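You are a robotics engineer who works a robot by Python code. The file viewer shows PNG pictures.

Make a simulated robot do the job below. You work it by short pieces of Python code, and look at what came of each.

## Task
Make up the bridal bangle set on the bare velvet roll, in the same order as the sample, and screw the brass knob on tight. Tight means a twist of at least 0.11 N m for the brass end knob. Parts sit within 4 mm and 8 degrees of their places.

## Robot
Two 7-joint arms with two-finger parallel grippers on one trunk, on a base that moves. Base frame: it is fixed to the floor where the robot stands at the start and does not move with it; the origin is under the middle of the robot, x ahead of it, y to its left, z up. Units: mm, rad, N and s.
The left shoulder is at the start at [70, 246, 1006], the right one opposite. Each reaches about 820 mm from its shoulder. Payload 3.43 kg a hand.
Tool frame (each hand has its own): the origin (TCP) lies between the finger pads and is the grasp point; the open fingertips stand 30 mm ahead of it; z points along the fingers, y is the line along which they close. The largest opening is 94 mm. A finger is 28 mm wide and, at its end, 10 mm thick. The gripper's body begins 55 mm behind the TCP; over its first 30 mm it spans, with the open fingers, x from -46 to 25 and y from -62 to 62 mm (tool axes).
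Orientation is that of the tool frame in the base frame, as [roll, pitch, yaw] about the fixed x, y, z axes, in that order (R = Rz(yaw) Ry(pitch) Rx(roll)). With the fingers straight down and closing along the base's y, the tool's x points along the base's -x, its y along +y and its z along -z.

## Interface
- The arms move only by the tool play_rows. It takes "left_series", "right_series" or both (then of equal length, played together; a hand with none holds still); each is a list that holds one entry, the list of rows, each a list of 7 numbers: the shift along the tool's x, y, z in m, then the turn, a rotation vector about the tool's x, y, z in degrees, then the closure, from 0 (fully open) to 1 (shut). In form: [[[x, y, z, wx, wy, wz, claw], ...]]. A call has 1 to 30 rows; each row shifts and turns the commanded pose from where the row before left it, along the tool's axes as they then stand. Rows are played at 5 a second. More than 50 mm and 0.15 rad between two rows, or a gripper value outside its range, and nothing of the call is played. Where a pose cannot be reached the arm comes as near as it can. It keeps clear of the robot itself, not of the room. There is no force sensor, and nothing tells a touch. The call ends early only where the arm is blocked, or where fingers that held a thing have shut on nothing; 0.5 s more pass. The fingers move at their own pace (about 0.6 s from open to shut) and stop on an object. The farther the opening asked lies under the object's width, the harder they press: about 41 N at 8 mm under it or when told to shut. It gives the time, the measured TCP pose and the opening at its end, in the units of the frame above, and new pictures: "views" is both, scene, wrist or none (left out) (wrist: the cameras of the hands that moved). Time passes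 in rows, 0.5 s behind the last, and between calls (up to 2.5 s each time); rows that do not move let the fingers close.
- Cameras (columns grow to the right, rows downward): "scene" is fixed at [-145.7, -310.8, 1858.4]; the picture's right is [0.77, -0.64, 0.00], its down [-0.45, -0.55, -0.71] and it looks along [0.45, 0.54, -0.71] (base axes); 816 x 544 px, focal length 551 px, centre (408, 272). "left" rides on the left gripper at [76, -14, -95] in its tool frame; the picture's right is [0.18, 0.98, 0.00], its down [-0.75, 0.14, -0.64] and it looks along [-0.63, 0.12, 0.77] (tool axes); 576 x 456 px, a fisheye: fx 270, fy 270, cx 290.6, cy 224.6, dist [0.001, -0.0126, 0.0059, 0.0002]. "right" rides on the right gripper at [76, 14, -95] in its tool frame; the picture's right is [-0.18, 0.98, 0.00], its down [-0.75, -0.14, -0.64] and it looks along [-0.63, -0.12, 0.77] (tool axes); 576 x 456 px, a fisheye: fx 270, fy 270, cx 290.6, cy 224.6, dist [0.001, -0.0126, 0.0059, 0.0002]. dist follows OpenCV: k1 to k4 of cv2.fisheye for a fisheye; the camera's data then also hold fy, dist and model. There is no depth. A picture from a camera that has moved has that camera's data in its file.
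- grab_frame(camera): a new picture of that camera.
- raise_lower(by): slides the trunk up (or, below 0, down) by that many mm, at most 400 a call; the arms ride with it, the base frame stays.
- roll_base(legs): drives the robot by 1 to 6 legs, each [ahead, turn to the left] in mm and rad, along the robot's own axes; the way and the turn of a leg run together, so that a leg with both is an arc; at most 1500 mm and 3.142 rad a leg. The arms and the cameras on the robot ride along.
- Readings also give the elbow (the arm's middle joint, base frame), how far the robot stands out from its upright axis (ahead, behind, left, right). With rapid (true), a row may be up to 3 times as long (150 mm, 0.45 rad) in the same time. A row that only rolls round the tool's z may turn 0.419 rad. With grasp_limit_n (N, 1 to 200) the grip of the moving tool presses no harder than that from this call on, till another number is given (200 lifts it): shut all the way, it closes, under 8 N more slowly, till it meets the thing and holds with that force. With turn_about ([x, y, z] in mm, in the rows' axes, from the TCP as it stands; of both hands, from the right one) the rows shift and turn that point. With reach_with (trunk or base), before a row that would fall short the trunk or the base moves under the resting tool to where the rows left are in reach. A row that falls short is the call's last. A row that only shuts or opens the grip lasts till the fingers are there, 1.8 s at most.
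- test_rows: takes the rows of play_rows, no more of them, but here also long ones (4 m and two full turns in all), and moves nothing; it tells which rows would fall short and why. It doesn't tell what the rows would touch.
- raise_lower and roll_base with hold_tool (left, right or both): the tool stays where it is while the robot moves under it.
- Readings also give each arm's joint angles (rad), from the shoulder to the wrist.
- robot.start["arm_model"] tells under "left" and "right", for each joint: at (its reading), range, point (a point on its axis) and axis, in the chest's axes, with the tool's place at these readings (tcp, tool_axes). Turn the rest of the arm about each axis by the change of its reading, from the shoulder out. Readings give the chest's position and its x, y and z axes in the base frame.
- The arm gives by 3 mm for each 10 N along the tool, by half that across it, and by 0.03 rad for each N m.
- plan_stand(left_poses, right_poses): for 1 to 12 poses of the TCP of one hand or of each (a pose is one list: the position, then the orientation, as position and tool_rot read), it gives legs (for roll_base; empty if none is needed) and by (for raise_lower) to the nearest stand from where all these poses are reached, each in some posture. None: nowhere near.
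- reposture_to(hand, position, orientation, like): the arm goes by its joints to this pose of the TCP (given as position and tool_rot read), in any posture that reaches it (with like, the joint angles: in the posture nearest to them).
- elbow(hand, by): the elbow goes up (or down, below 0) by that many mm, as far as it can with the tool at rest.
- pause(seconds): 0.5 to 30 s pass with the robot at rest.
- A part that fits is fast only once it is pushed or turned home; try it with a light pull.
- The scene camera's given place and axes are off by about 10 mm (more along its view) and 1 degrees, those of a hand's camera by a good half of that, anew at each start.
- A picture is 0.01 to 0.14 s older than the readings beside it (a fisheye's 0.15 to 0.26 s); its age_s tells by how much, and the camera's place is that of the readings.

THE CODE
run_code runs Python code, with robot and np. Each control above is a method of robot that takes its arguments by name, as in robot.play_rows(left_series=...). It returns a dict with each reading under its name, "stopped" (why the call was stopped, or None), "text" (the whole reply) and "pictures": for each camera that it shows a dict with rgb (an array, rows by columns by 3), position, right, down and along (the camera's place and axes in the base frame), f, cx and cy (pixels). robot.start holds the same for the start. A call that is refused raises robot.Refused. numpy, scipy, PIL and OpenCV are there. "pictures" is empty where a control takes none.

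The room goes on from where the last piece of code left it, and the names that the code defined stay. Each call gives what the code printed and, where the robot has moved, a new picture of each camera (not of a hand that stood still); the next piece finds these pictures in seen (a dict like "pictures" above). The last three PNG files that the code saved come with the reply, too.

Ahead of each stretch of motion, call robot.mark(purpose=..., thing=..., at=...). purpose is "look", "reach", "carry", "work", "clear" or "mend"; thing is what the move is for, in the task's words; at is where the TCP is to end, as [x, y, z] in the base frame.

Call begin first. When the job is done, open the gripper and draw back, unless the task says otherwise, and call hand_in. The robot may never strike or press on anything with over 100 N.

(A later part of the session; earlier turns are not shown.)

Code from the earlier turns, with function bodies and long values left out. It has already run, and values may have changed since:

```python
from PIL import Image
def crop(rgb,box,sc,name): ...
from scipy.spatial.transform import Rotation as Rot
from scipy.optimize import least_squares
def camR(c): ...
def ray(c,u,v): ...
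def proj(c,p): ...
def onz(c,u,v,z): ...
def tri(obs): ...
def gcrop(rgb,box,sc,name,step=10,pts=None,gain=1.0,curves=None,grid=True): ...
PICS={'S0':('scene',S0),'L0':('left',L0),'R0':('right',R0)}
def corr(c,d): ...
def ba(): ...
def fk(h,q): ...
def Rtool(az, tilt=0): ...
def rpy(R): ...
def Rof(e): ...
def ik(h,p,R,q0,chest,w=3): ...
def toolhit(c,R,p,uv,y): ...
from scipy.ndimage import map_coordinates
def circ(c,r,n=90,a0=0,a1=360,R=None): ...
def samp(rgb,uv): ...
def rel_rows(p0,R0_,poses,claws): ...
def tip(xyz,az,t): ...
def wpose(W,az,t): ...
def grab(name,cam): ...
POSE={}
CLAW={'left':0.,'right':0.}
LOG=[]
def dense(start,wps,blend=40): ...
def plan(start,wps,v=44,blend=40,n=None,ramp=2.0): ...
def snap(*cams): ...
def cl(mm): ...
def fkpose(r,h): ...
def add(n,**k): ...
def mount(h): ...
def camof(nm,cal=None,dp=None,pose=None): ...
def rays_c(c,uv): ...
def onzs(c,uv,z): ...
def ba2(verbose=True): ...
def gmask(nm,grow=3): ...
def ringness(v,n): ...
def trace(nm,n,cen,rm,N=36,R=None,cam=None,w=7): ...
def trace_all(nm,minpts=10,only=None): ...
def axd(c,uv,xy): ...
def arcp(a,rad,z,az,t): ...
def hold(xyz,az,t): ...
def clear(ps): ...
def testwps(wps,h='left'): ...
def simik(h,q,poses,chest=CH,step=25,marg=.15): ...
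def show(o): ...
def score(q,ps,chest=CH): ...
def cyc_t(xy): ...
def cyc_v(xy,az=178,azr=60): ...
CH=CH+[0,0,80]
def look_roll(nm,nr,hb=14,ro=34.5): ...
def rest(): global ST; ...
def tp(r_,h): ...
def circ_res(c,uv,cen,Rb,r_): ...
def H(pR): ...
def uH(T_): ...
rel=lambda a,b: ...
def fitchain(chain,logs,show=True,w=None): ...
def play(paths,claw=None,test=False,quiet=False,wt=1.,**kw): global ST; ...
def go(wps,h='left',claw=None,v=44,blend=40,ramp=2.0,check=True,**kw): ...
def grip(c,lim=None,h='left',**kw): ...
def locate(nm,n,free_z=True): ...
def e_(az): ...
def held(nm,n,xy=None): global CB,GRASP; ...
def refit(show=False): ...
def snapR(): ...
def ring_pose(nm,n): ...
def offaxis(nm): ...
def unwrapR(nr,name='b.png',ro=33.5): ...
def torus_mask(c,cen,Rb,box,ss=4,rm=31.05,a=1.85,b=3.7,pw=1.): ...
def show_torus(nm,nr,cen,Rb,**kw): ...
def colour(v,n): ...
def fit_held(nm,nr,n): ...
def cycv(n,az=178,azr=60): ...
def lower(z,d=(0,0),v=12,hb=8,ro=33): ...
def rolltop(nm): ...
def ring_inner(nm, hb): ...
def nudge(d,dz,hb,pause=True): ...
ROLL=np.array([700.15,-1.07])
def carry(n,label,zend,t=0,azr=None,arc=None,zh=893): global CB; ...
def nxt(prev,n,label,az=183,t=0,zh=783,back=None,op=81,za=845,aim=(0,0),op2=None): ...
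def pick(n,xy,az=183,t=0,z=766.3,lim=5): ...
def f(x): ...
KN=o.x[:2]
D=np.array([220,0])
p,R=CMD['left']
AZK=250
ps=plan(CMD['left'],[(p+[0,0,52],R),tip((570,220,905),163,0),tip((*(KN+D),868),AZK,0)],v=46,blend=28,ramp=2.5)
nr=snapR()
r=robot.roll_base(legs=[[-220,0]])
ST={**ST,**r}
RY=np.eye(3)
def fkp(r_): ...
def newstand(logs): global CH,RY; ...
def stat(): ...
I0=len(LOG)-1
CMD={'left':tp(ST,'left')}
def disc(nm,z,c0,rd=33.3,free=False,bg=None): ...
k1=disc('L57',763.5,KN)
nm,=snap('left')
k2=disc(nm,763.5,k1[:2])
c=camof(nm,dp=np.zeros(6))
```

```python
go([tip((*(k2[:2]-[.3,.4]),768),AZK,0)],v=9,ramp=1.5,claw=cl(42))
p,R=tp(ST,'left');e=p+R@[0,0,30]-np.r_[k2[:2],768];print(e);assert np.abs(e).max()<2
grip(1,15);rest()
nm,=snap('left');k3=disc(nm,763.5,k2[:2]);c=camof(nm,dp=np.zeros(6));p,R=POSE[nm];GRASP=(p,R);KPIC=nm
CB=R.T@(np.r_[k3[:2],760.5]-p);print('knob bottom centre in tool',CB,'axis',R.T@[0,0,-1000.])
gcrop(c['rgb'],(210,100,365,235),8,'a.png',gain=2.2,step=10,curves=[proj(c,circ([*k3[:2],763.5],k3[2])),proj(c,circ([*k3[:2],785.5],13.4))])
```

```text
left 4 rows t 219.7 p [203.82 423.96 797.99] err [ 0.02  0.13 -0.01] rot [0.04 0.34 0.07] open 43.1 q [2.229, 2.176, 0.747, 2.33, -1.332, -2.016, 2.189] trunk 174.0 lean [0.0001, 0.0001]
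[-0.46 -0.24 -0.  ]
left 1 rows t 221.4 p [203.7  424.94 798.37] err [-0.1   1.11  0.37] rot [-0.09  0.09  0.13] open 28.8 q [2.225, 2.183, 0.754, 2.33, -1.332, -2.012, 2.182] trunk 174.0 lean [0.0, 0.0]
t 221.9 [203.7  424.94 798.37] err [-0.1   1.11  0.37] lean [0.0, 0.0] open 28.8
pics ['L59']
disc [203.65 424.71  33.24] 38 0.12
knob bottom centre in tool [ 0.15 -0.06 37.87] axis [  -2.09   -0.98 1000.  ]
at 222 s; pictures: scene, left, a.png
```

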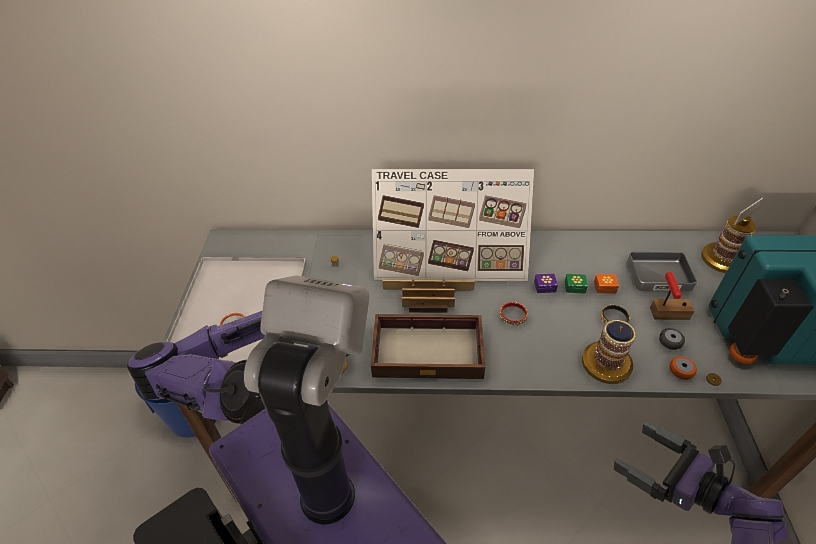

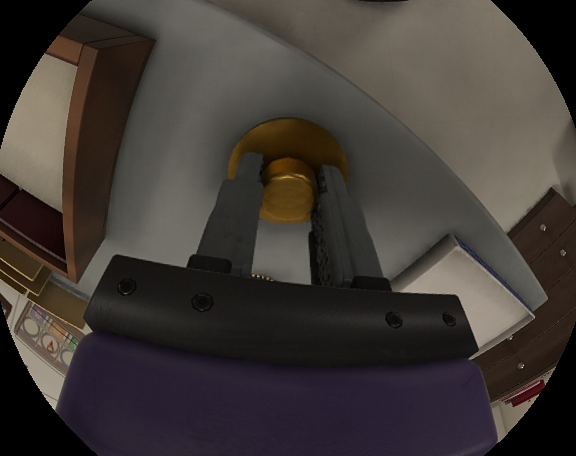

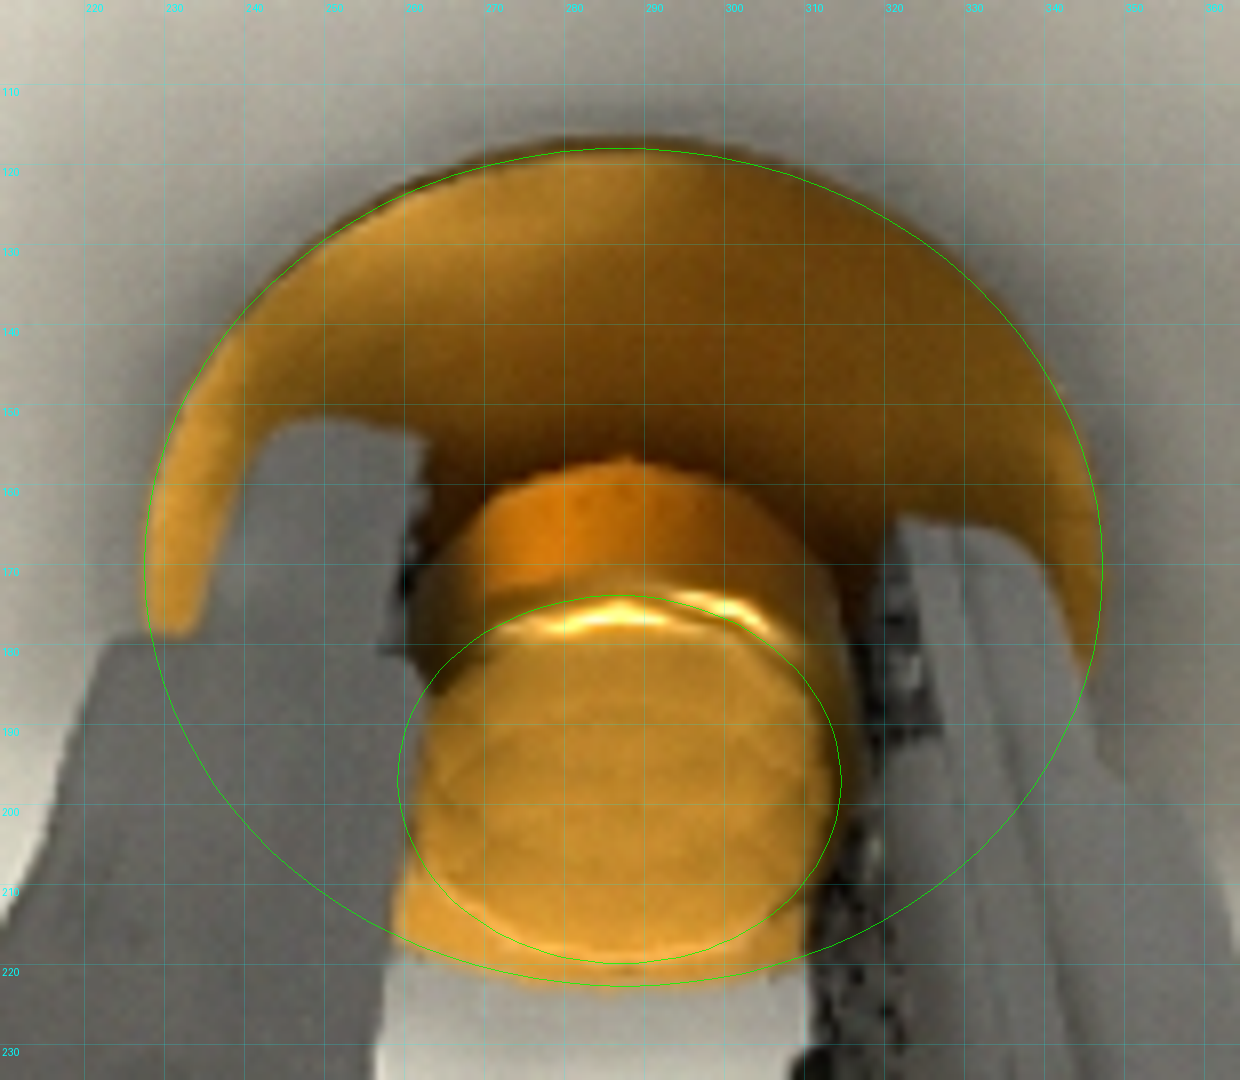

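```python
CB=np.array([.2,0,37.9])
robot.mark(purpose='carry',thing='brass knob onto the stud of the roll',at=hold((*ROLL,894),AZK,0)[0].tolist())
p,R=CMD['left']
ps=plan(CMD['left'],[(p+[0,0,105],R),hold((365,230,910),AZK,0),hold((487,62,925),AZK,0)],v=42,blend=30,ramp=2.5)
print(np.array([a+A@CB for a,A in ps[:8]]));assert play({'left':ps},test=True)
play({'left':ps});assert 26<ST['left_opening']<31
r=robot.roll_base(legs=[[226,0]]);ST={**ST,**r};LOG.append(ST);print(r['text'])
r=robot.pause(seconds=0.8);ST={**ST,**r};LOG.append(ST);I0=len(LOG)-1;newstand(LOG[I0:]);CMD={'left':tp(ST,'left')};stat()
nm,nr=snap('left','right');c=camof(nm,dp=np.zeros(6));p,R=POSE[nm]
gcrop(c['rgb'],(210,20,365,235),5.5,'a.png',gain=1.8,step=10,pts=proj(c,[*ROLL,895.75]),curves=[proj(c,circ(p+R@CB+[0,0,3],33.25)),proj(c,circ([*ROLL,885.4],24))])
c=camof(nr);gcrop(c['rgb'],(215,0,365,200),5.5,'b.png',gain=1.6,pts=proj(c,[*ROLL,895.75]),curves=[proj(c,circ(p+R@CB,33.25))])
```

```text
[[203.73 423.64 768.33]
 [203.73 423.64 793.03]
 [203.73 423.64 834.2 ]
 [216.15 408.72 867.43]
 [241.92 377.79 875.73]
 [267.85 346.65 882.95]
 [293.79 315.5  890.17]
 [319.73 284.36 897.4 ]]
left 16 rows t 225.6 p [483.43  62.92 962.77] err [-3.64  0.73 -0.13] rot [-0.06  0.4  -0.03] open 28.8 q [1.937, 0.297, 1.211, 1.255, -0.609, -1.761, 2.642] trunk 174.0 lean [0.0003, 0.0]
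time: 227.8
left_position: [703.1, 65.5, 962.3]
left_tool_rot: [3.14, -0.003, -1.914]
left_opening: 28.8
left_joint angles: [1.939, 0.3, 1.211, 1.257, -0.614, -1.758, 2.642]
left_elbow: [470.4, 304.2, 1177.7]
right_position: [712.4, -199.5, 880.9]
right_tool_rot: [-3.14, -1.363, 1.651]
right_opening: 93.9
right_joint angles: [1.429, 0.78, 1.271, 1.038, 2.653, 1.599, -2.407]
right_elbow: [421.7, -431.0, 1047.3]
trunk travel left (down, up): [-666.0, 174.0]
robot x, y, heading: [133.3, -3.1, -0.002]
stands out: [661.0, 272.0, 383.0, 500.0]
chest position: [128.5, -0.0, 1086.0]
chest axes: [[1.0, -0.0023, 0.0004], [0.0023, 1.0, 0.0], [-0.0004, 0.0, 1.0]]
[[ 130.     -1.77 1085.6 ]
 [ 130.37   -0.4  1085.91]]
CH [ 130.19   -1.08 1086.2 ]
t 228.7 [705.43  64.88 963.42] err [0. 0. 0.] lean [0.0004, -0.0001] open 28.8
pics ['L60', 'R41']
at 229 s; pictures: scene, right, left, a.png, b.png
```

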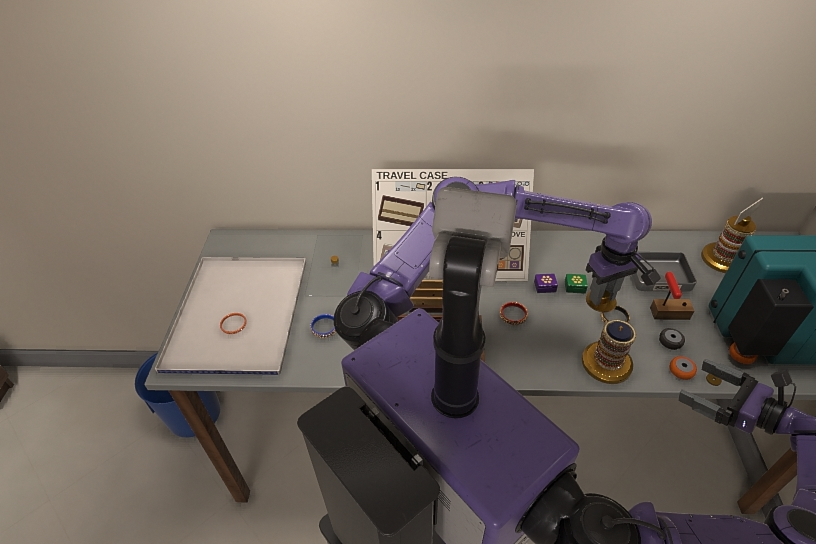

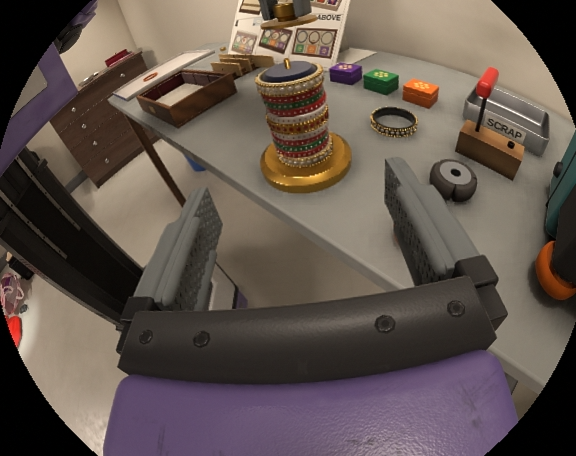

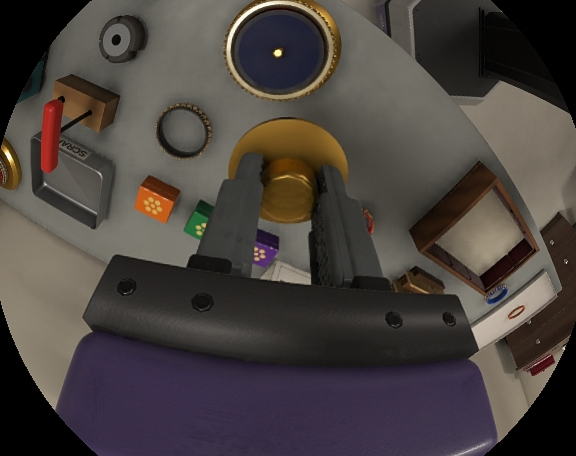

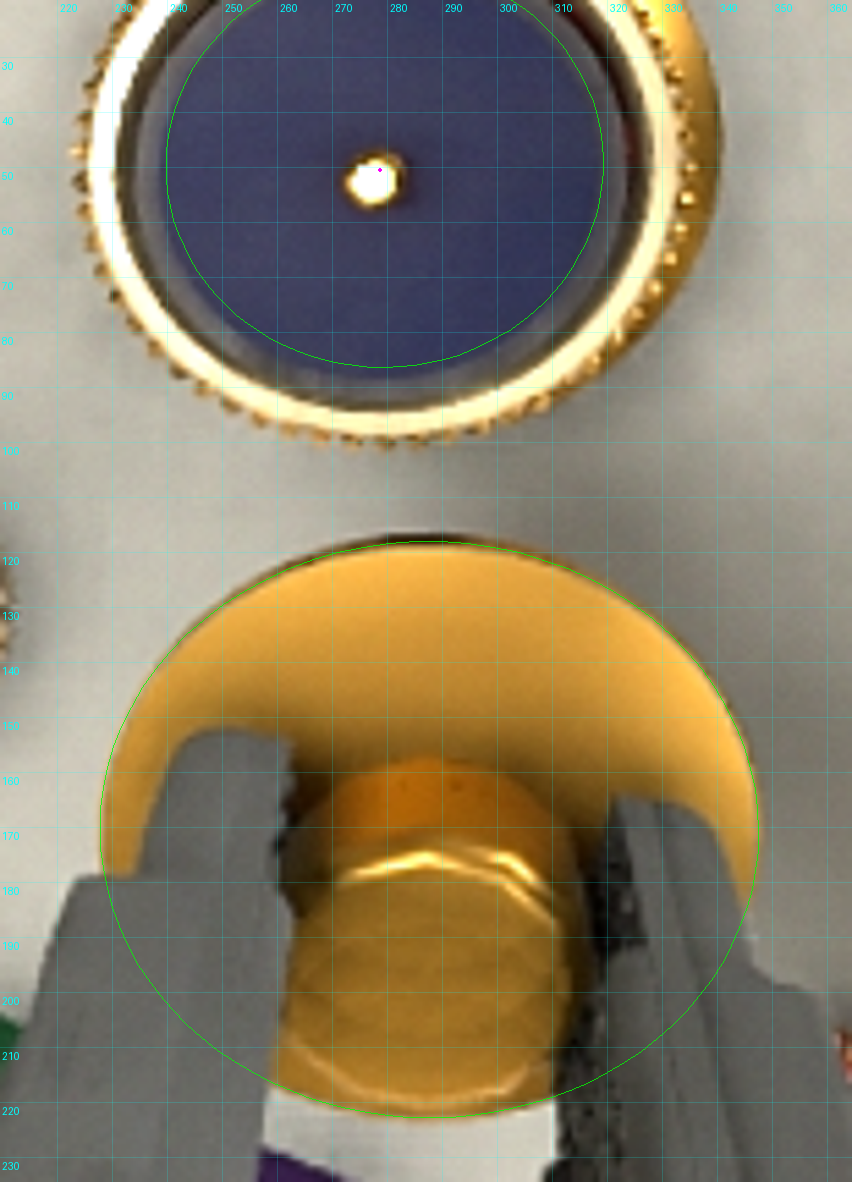

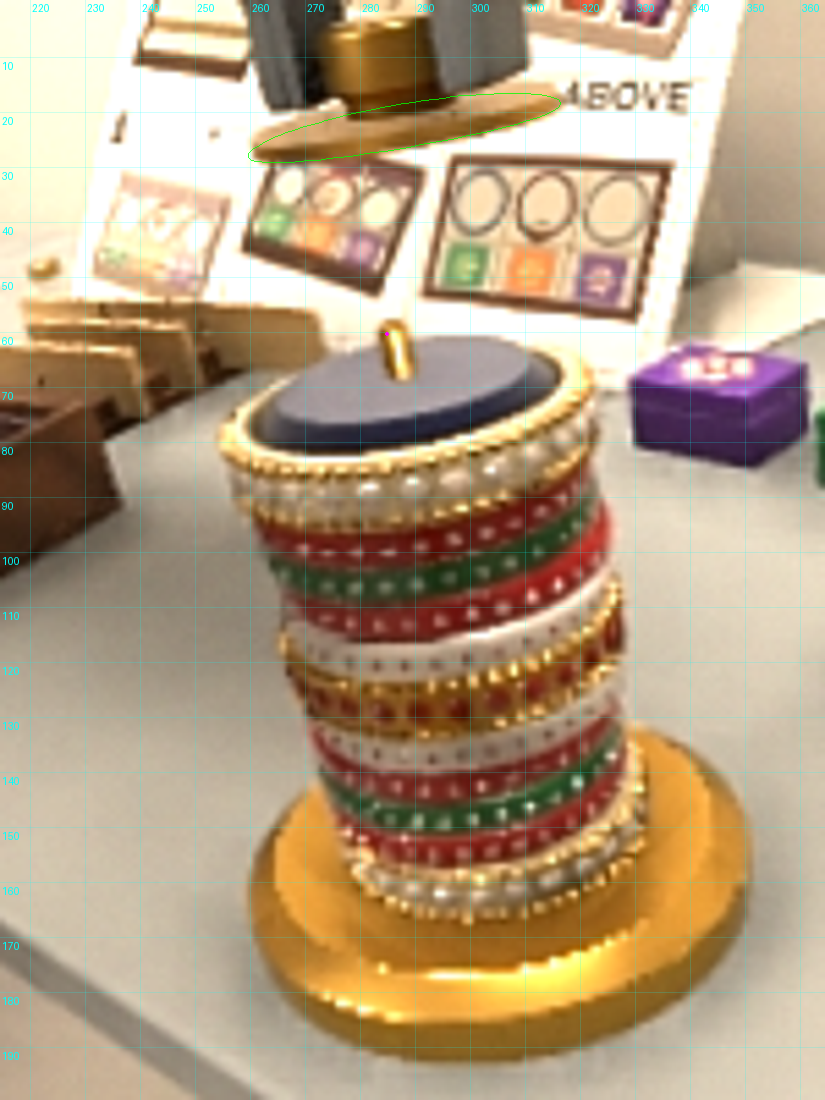

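```python
c=camof('L60',dp=np.zeros(6));STUD=onz(c,277.3,52.7,895.75)[:2];print('stud',STUD)
# the roll's flat top and the top bangle's bore, as references for later
def edgefit(nm,z,c0,r0,w,sign,a0=0,a1=355,fixr=False,ch=0):
    cam=camof(nm,dp=np.zeros(6));rs=np.linspace(r0-w,r0+w,41);U=np.stack([proj(cam,circ([*c0,z],r_,60,a0,a1)) for r_ in rs],1);E=[]
    for uv in U:
        if uv.min()<1:continue
        y=samp(cam['rgb'],uv)[:,ch]*sign;k=(y[4:]-y[:-4]).argmax();E.append(onzs(cam,uv[k+2],z)[0,:2])
    E=np.array(E);o=least_squares(lambda x:np.linalg.norm(E-x[:2],axis=1)-(r0 if fixr else x[2]),[*c0,r0],loss='cauchy',f_scale=.2);print('edge',o.x,np.median(np.abs(o.fun)).round(2));return o.x
TOPB=edgefit('L60',883,STUD,29.6,2.5,1)
RP2=POSE['R41']
go([hold((*(STUD+[0,6]),915),AZK,0),hold((*STUD,900.5),AZK,0)],v=16,blend=10,ramp=2.5);rest()
def look_knob():
    nm,nr=snap('left','right');POSE[nr]=RP2;p,R=POSE[nm];kb=p+R@CB;print('knob bottom',kb,'off',kb[:2]-STUD,'tilt',np.degrees(R[:2,2]))
    c=camof(nm,dp=np.zeros(6));a=gcrop(c['rgb'],(210,60,365,240),5,'a.png',gain=1.9,step=20,curves=[proj(c,circ(kb+[0,0,3],33.25)),proj(c,circ([*TOPB[:2],883],TOPB[2]))])
    c=camof(nr);sh=np.array([285.6,59.2])-proj(c,[*STUD,895.75])[0]
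    b=gcrop(c['rgb'],(235,12,335,112),9,'a.png',gain=1.8,curves=[proj(c,circ(kb,33.25))+sh],pts=[(285.6,59.2)])
    im=Image.new('RGB',(a.width+b.width,a.height));im.paste(a,(0,0));im.paste(b,(a.width,0));im.save('a.png');return nm,nr
nm,nr=look_knob()
```

```text
stud [701.08   0.22]
edge [700.41  -1.12  30.12] 0.1
left 7 rows t 230.5 p [700.57   0.29 937.84] err [-0.58 -0.12 -0.56] rot [-0.11  0.14  0.25] open 28.8 q [1.881, 0.12, 1.21, 1.138, -0.628, -1.709, 2.679] trunk 174.0 lean [0.0002, -0.0001]
t 231.0 [700.46   0.7  937.78] err [-0.68  0.29 -0.62] lean [0.0003, -0.0001] open 28.8
pics ['L61', 'R42']
knob bottom [700.29   0.43 899.88] off [-0.79  0.21] tilt [-0.16 -0.12]
at 231 s; pictures: scene, left, a.png
```

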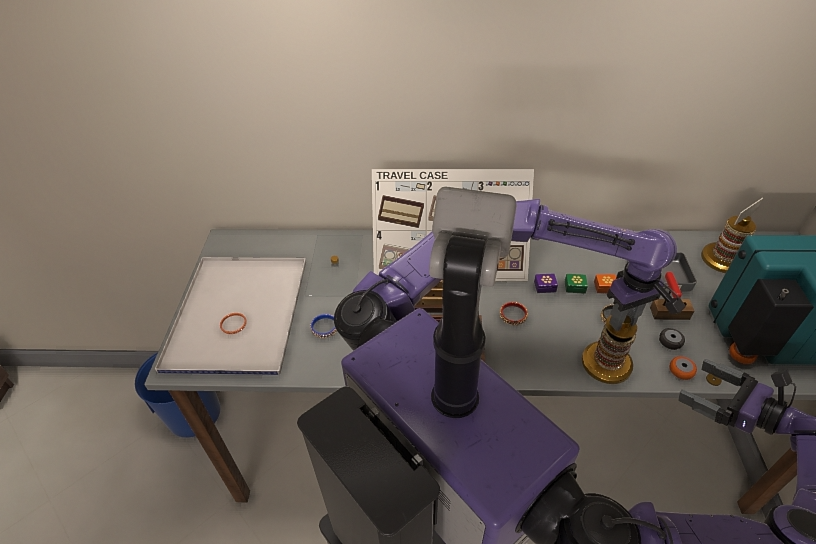

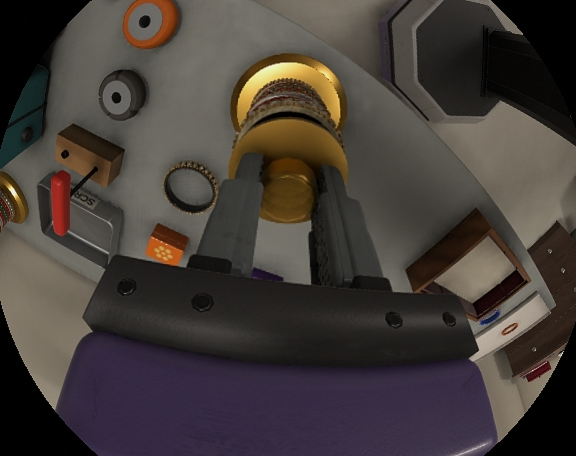

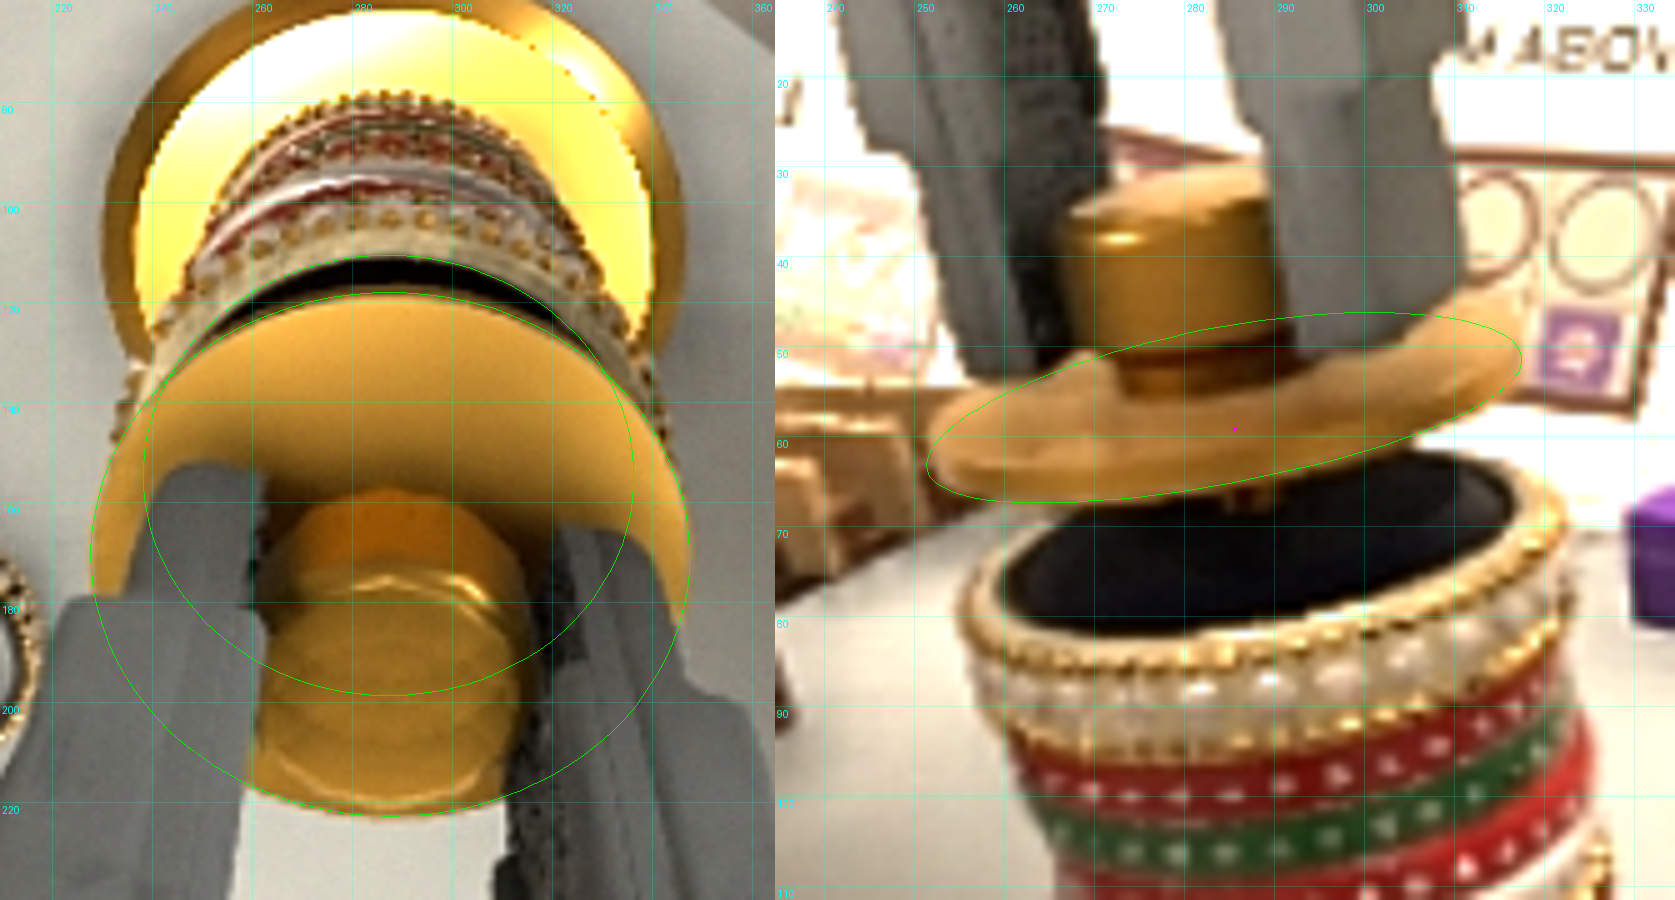

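```python
def step(d,n=2):
    p,R=CMD['left'];d=np.array(d,float);play({'left':[(p+d*(i+1)/n,R) for i in range(n)]});p,R=tp(ST,'left');print('   knob',p+R@CB-np.r_[STUD,0])
p,R=CMD['left']
play({'left':[(p+[.5,-.1,-z],R) for z in(1.5,3.5,5.5,7)]});p,R=tp(ST,'left');print('   knob',p+R@CB-np.r_[STUD,0])
rest();nm,nr=look_knob()
```

```text
left 4 rows t 232.0 p [700.81   0.23 932.08] err [-0.84 -0.08  0.68] rot [-0.13  0.15  0.29] open 28.8 q [1.873, 0.117, 1.203, 1.134, -0.635, -1.696, 2.672] trunk 174.0 lean [0.0003, -0.0001]
   knob [ -0.45  -0.26 894.18]
t 232.5 [700.74   0.52 931.95] err [-0.9   0.21  0.55] lean [0.0003, -0.0001] open 28.8
pics ['L62', 'R43']
knob bottom [700.56   0.23 894.05] off [-0.52  0.01] tilt [-0.17 -0.15]
at 232 s; pictures: scene, left, a.png
```

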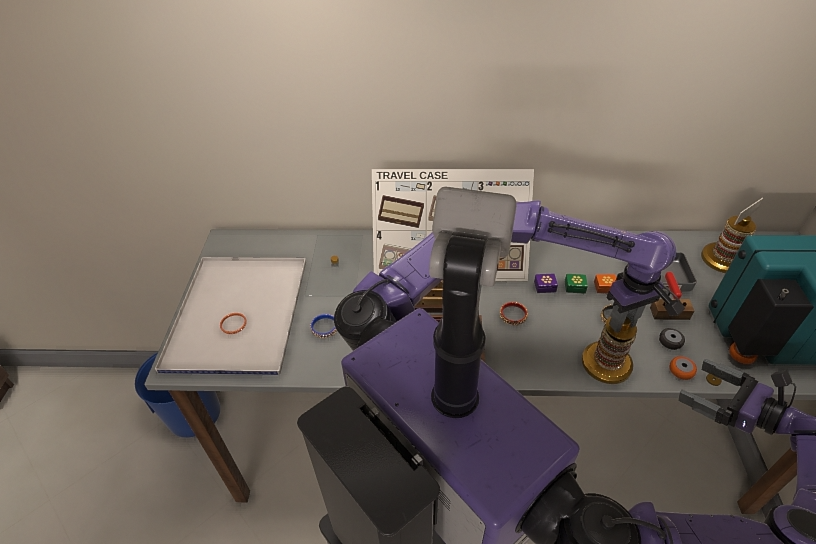

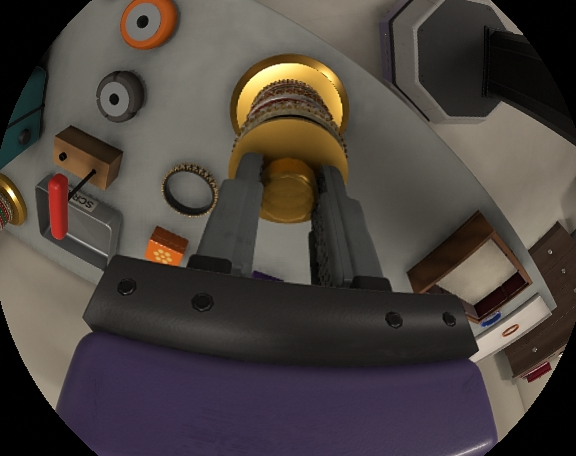

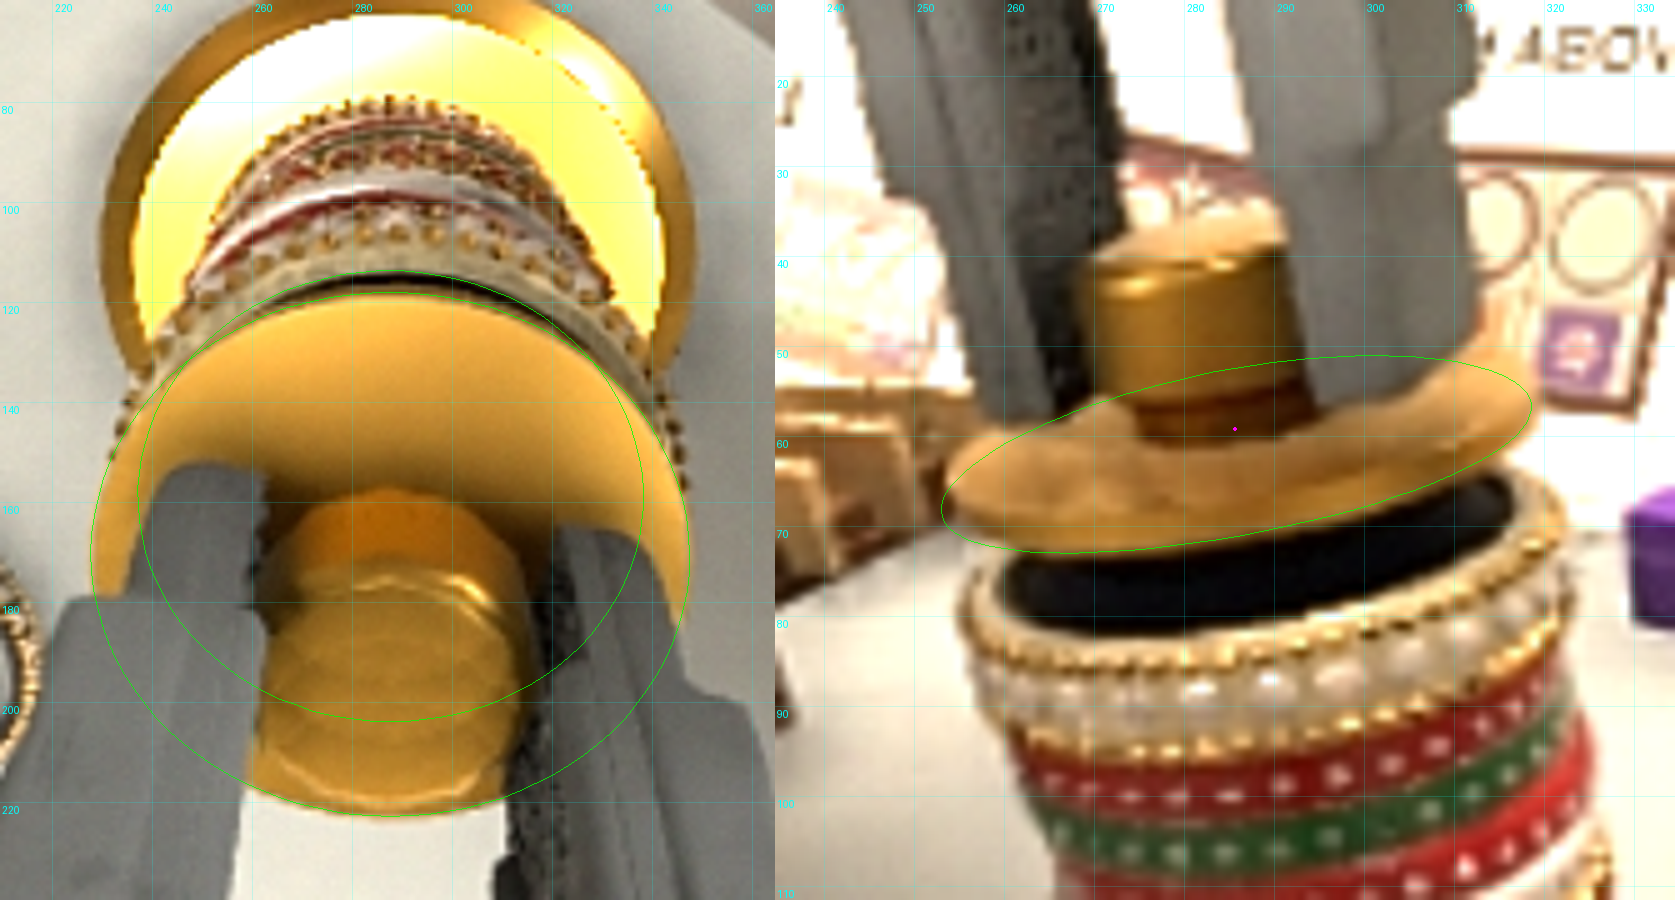

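```python
for i in range(3):
    step([.1,0,-2.5])
    e=tp(ST,'left')[0]-CMD['left'][0]
    if e[2]>1.8 or ST['chest axes'][2][0]<-.0001:break
rest();nm,nr=look_knob()
```

```text
left 2 rows t 233.1 p [700.28   0.56 929.32] err [-1.47  0.25  0.42] rot [-0.19  0.15  0.29] open 28.9 q [1.871, 0.12, 1.199, 1.141, -0.641, -1.686, 2.67] trunk 174.0 lean [0.0002, -0.0001]
   knob [ -0.97   0.02 891.42]
left 2 rows t 233.7 p [700.63   0.52 928.96] err [-1.22  0.21  2.56] rot [-0.17  0.15 -0.12] open 28.8 q [1.868, 0.12, 1.201, 1.138, -0.642, -1.686, 2.66] trunk 174.0 lean [-0.0005, -0.0004]
   knob [ -0.61   0.   891.06]
t 234.2 [700.47   0.22 928.91] err [-1.38 -0.09  2.51] lean [-0.0006, -0.0003] open 28.8
pics ['L63', 'R44']
knob bottom [700.27  -0.12 891.01] off [-0.82 -0.34] tilt [-0.2  -0.23]
at 234 s; pictures: scene, left, a.png
```

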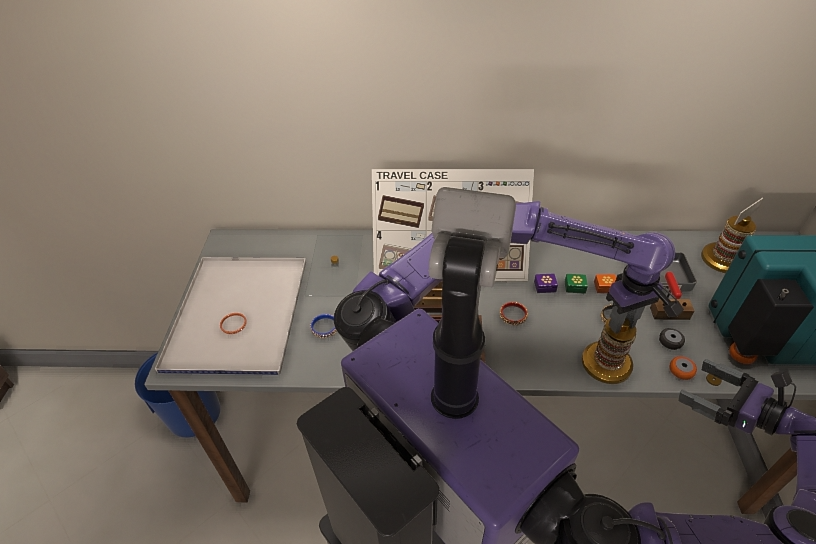

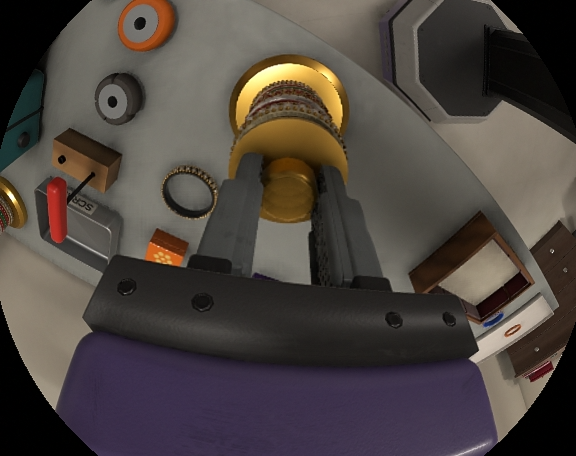

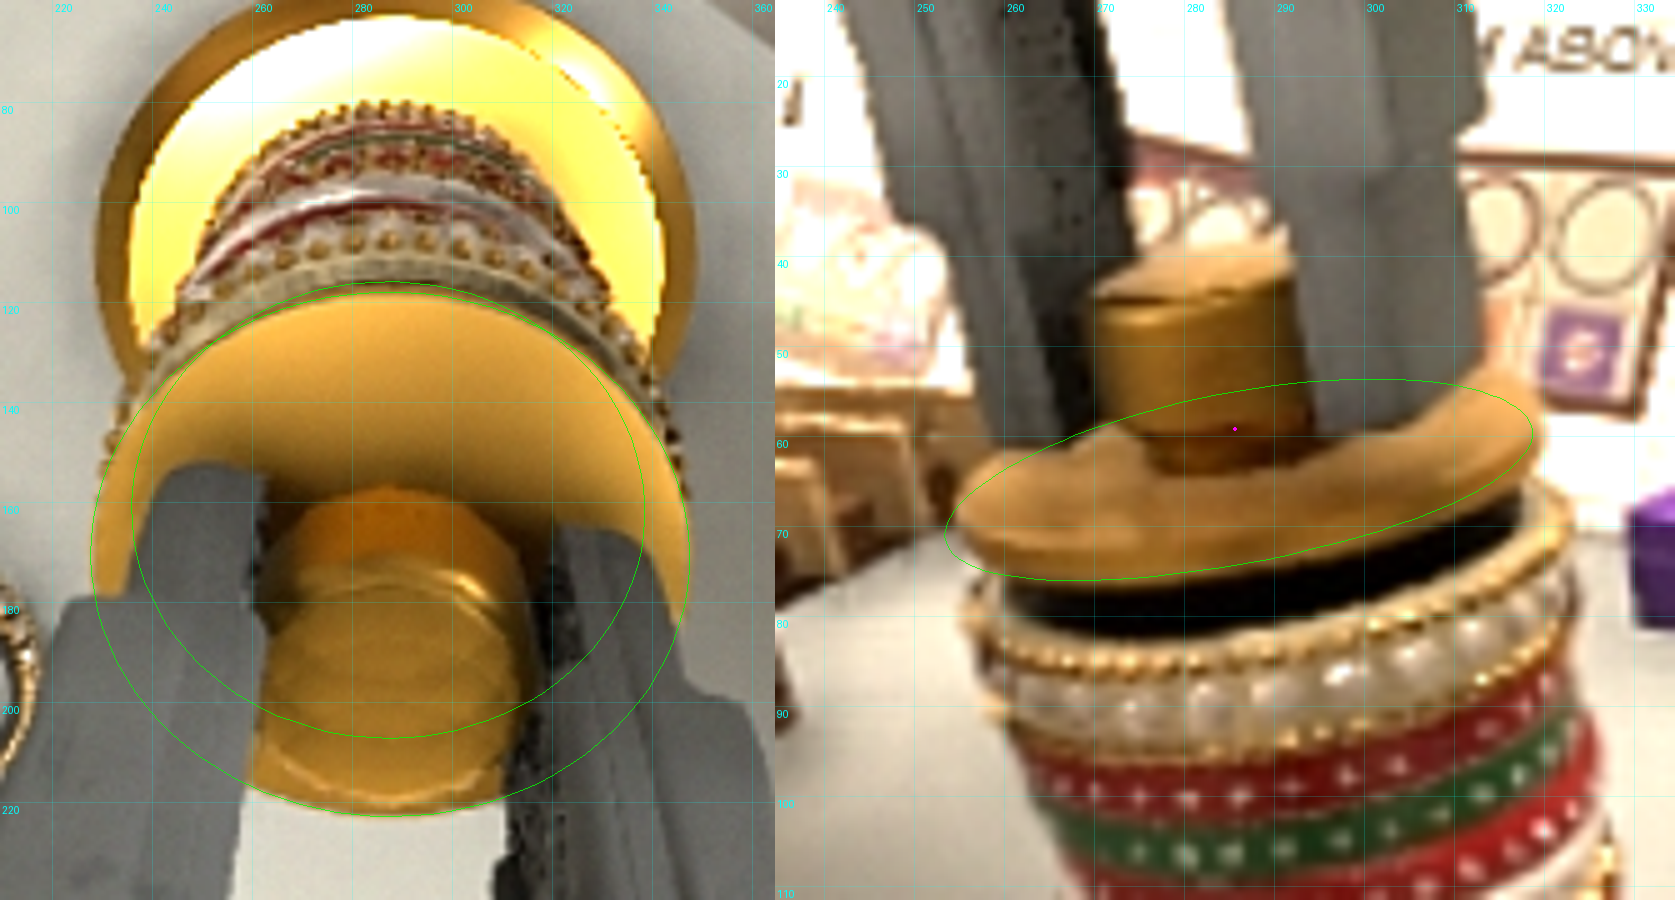

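```python
def turn(deg,rate=20,claw=None,**kw):
    global ST
    n=int(np.ceil(abs(deg)/rate))+1;w=np.ones(n);w[0]=w[-1]=.5;w=w/w.sum()*deg;c=CLAW['left'] if claw is None else claw
    r=robot.play_rows(left_series=[[[0,0,0,0,0,float(a),c] for a in w]],**kw);ST={**ST,**r};LOG.append(ST);CLAW['left']=c
    p,R=CMD['left'];CMD['left']=(p,R@Rot.from_euler('z',deg,degrees=True).as_matrix());q,Q=tp(ST,'left')
    print('turn',deg,'t',r['time'],'knob',q+Q@CB-np.r_[STUD,0],'err',q-p,'rot',np.degrees(Rot.from_matrix(Q@CMD['left'][1].T).as_rotvec()),'open',ST['left_opening'],'q',ST['left_joint angles'],'lean',ST['chest axes'][2][:2],r.get("left joints allow a turn about the tool's z of"))
    if r['stopped']:print(r['text']);raise RuntimeError(r['stopped'])
robot.mark(purpose='work',thing='screw the brass knob on tight',at=[*STUD.tolist(),924])
turn(150,grasp_limit_n=10);rest();nm,nr=look_knob()
```

```text
turn 150 t 236.6 knob [ -0.04  -0.83 890.09] err [-0.72 -1.06  1.59] rot [-0.09  0.08 -0.02] open 28.5 q [1.56, 0.154, 1.686, 1.133, -0.935, -2.053, 0.272] lean [-0.0007, -0.0007] [3.665, -3.491]
t 237.1 [701.13  -0.75 927.99] err [-0.72 -1.06  1.59] lean [-0.0007, -0.0007] open 28.5
pics ['L64', 'R45']
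knob bottom [701.05  -0.61 890.09] off [-0.04 -0.83] tilt [-0.08 -0.09]
at 237 s; pictures: scene, left, a.png
```

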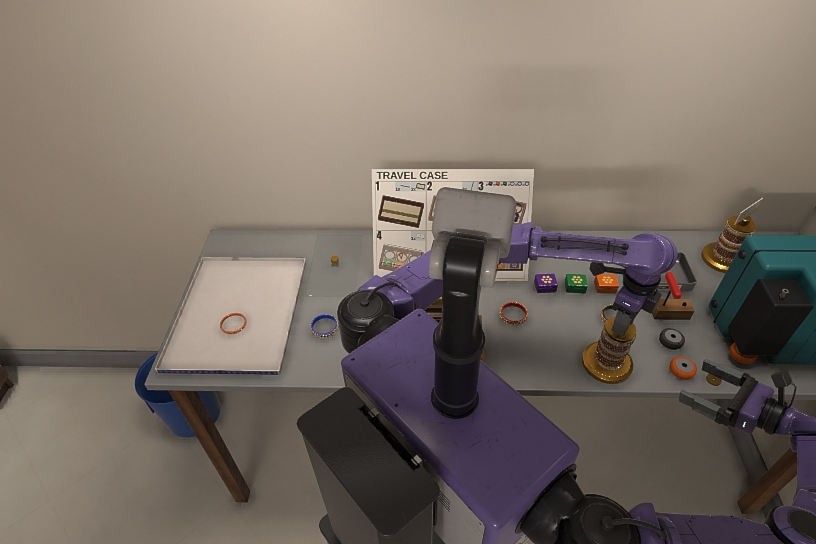

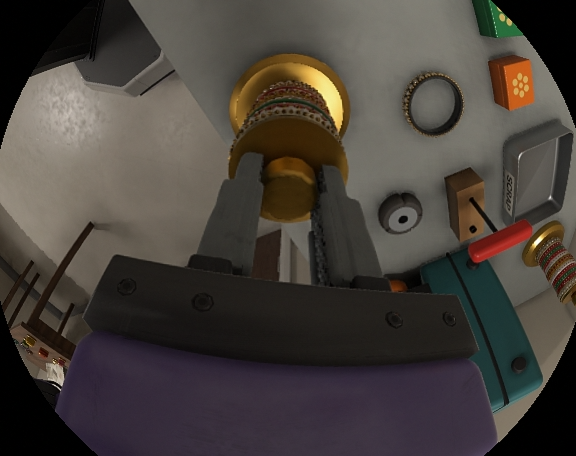

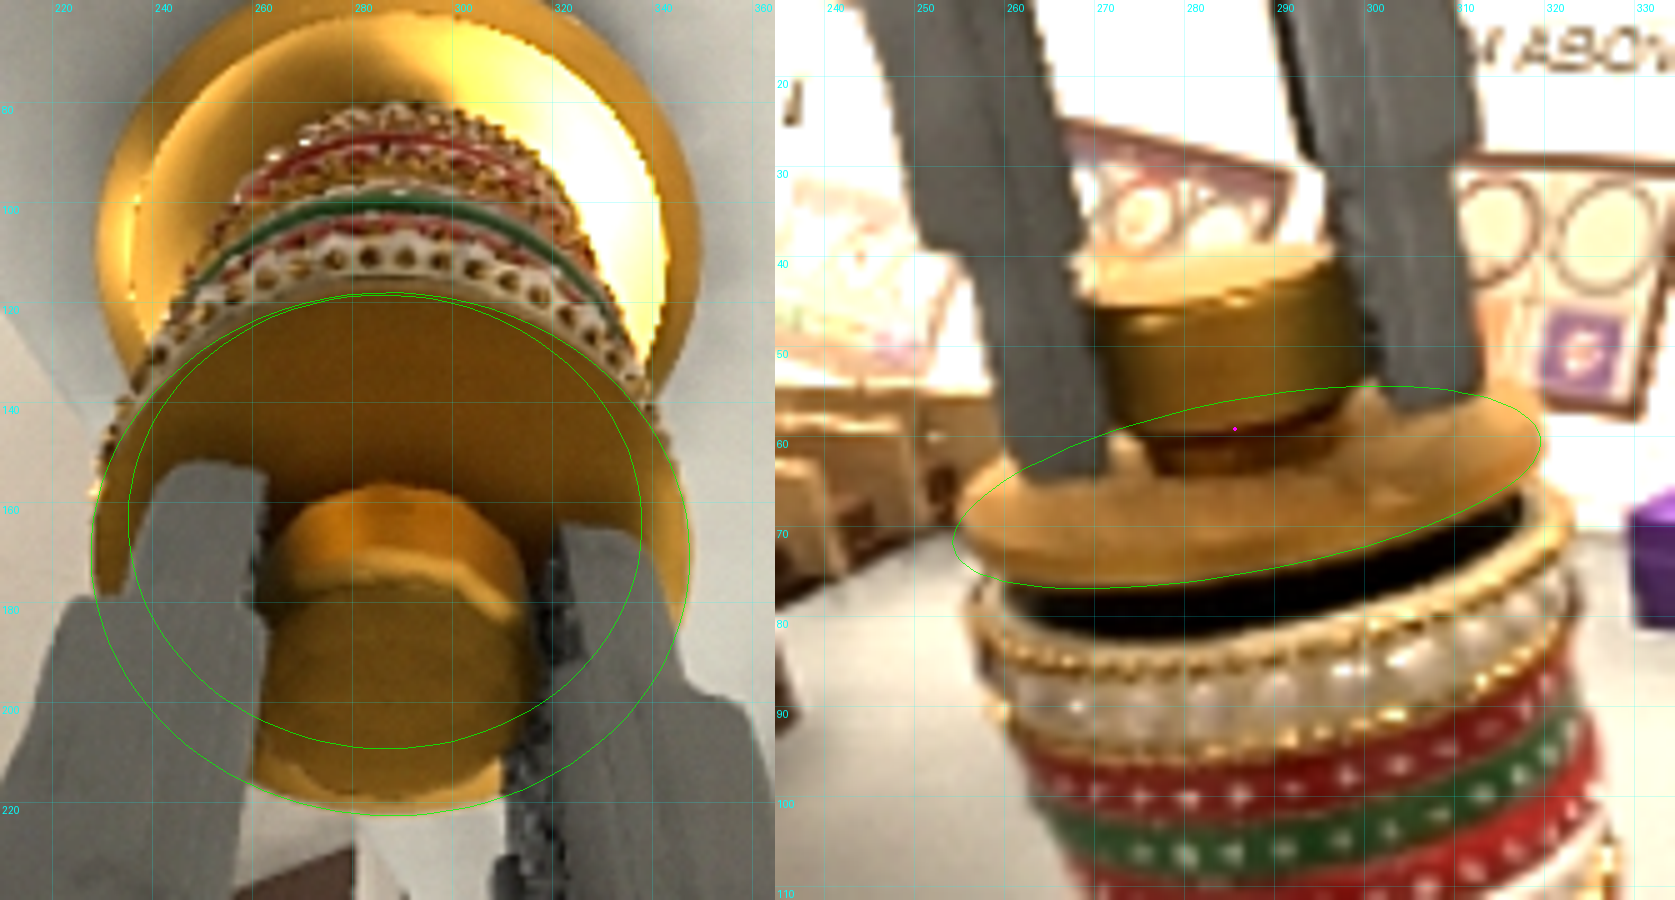

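```python
def gap(nr):
    g=PICS[nr][1]['rgb'][...,0].astype(float);vs=np.arange(62,100,.1);cols=np.arange(272,298)
    c=camof(nr);q=proj(c,circ([*STUD,887],32,400,200,350));q=q[np.argsort(q[:,0])];base=np.interp(cols,q[:,0],q[:,1]);base-=base[13]
    pr=np.mean([map_coordinates(g,[vs+b,np.full_like(vs,u)],order=1) for u,b in zip(cols,base)],0)
    w=(vs>72)&(vs<84);k=np.where(w)[0][pr[w].argmin()];a=k;hi=pr[k-45:k].max()
    up=pr[(vs>66)&(vs<72)].mean()*.75
    while pr[a]<(up+pr[k])/2:a-=1
    b=k;dn=pr[k:k+70].max()
    while pr[b]<(dn+pr[k])/2:b+=1
    print(nr,'disc edge',vs[a].round(1),'bangle edge',vs[b].round(1),'gap px',(vs[b]-vs[a]).round(2),'min',pr[k].round());return vs,pr
for k in('R43','R44','R45'):gap(k)
p,R=CMD['left'];show(simik('left',ST['left_joint angles'],[(p,R@Rot.from_euler('z',a,degrees=True).as_matrix()) for a in(60,120,180,195)],CH))
t=robot.test_rows(left_series=[[[0,0,0,0,0,19,1]]*10])['text'];print(t)
if t.startswith('every'):
    turn(190);rest();nm,nr=look_knob();gap(nr)
```

```text
R43 disc edge 72.2 bangle edge 81.3 gap px 9.1 min 3.0
R44 disc edge 75.7 bangle edge 82.0 gap px 6.3 min 2.0
R45 disc edge 76.1 bangle edge 82.1 gap px 6.0 min 2.0
[ 1.45  0.13  1.86  1.13 -1.02 -2.2  -0.71] 0.0 [ 490.  254. 1059.]
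[ 1.35  0.09  2.03  1.13 -1.1  -2.35 -1.68] 0.0 [ 486.  245. 1035.]
[ 1.25  0.03  2.19  1.13 -1.16 -2.52 -2.65] 0.0 [ 481.  230. 1012.]
[ 1.23  0.01  2.24  1.13 -1.17 -2.57 -2.89] 0.1 [ 479.  226. 1005.]
every row is in reach
turn 190 t 239.7 knob [ -0.79   0.04 890.63] err [-1.46  0.11  2.13] rot [ 0.06  0.14 -0.25] open 28.5 q [1.318, 0.079, 2.079, 1.14, -1.103, -2.414, -2.871] lean [-0.0001, -0.0002] [0.349, -6.283]
t 240.2 [700.45   0.64 928.53] err [-1.4   0.33  2.13] lean [-0.0001, -0.0002] open 28.5
pics ['L65', 'R46']
knob bottom [700.37   0.51 890.63] off [-0.72  0.29] tilt [-0.12  0.11]
R46 disc edge 76.5 bangle edge 81.9 gap px 5.4 min 2.0
at 240 s; pictures: scene, left, a.png
```

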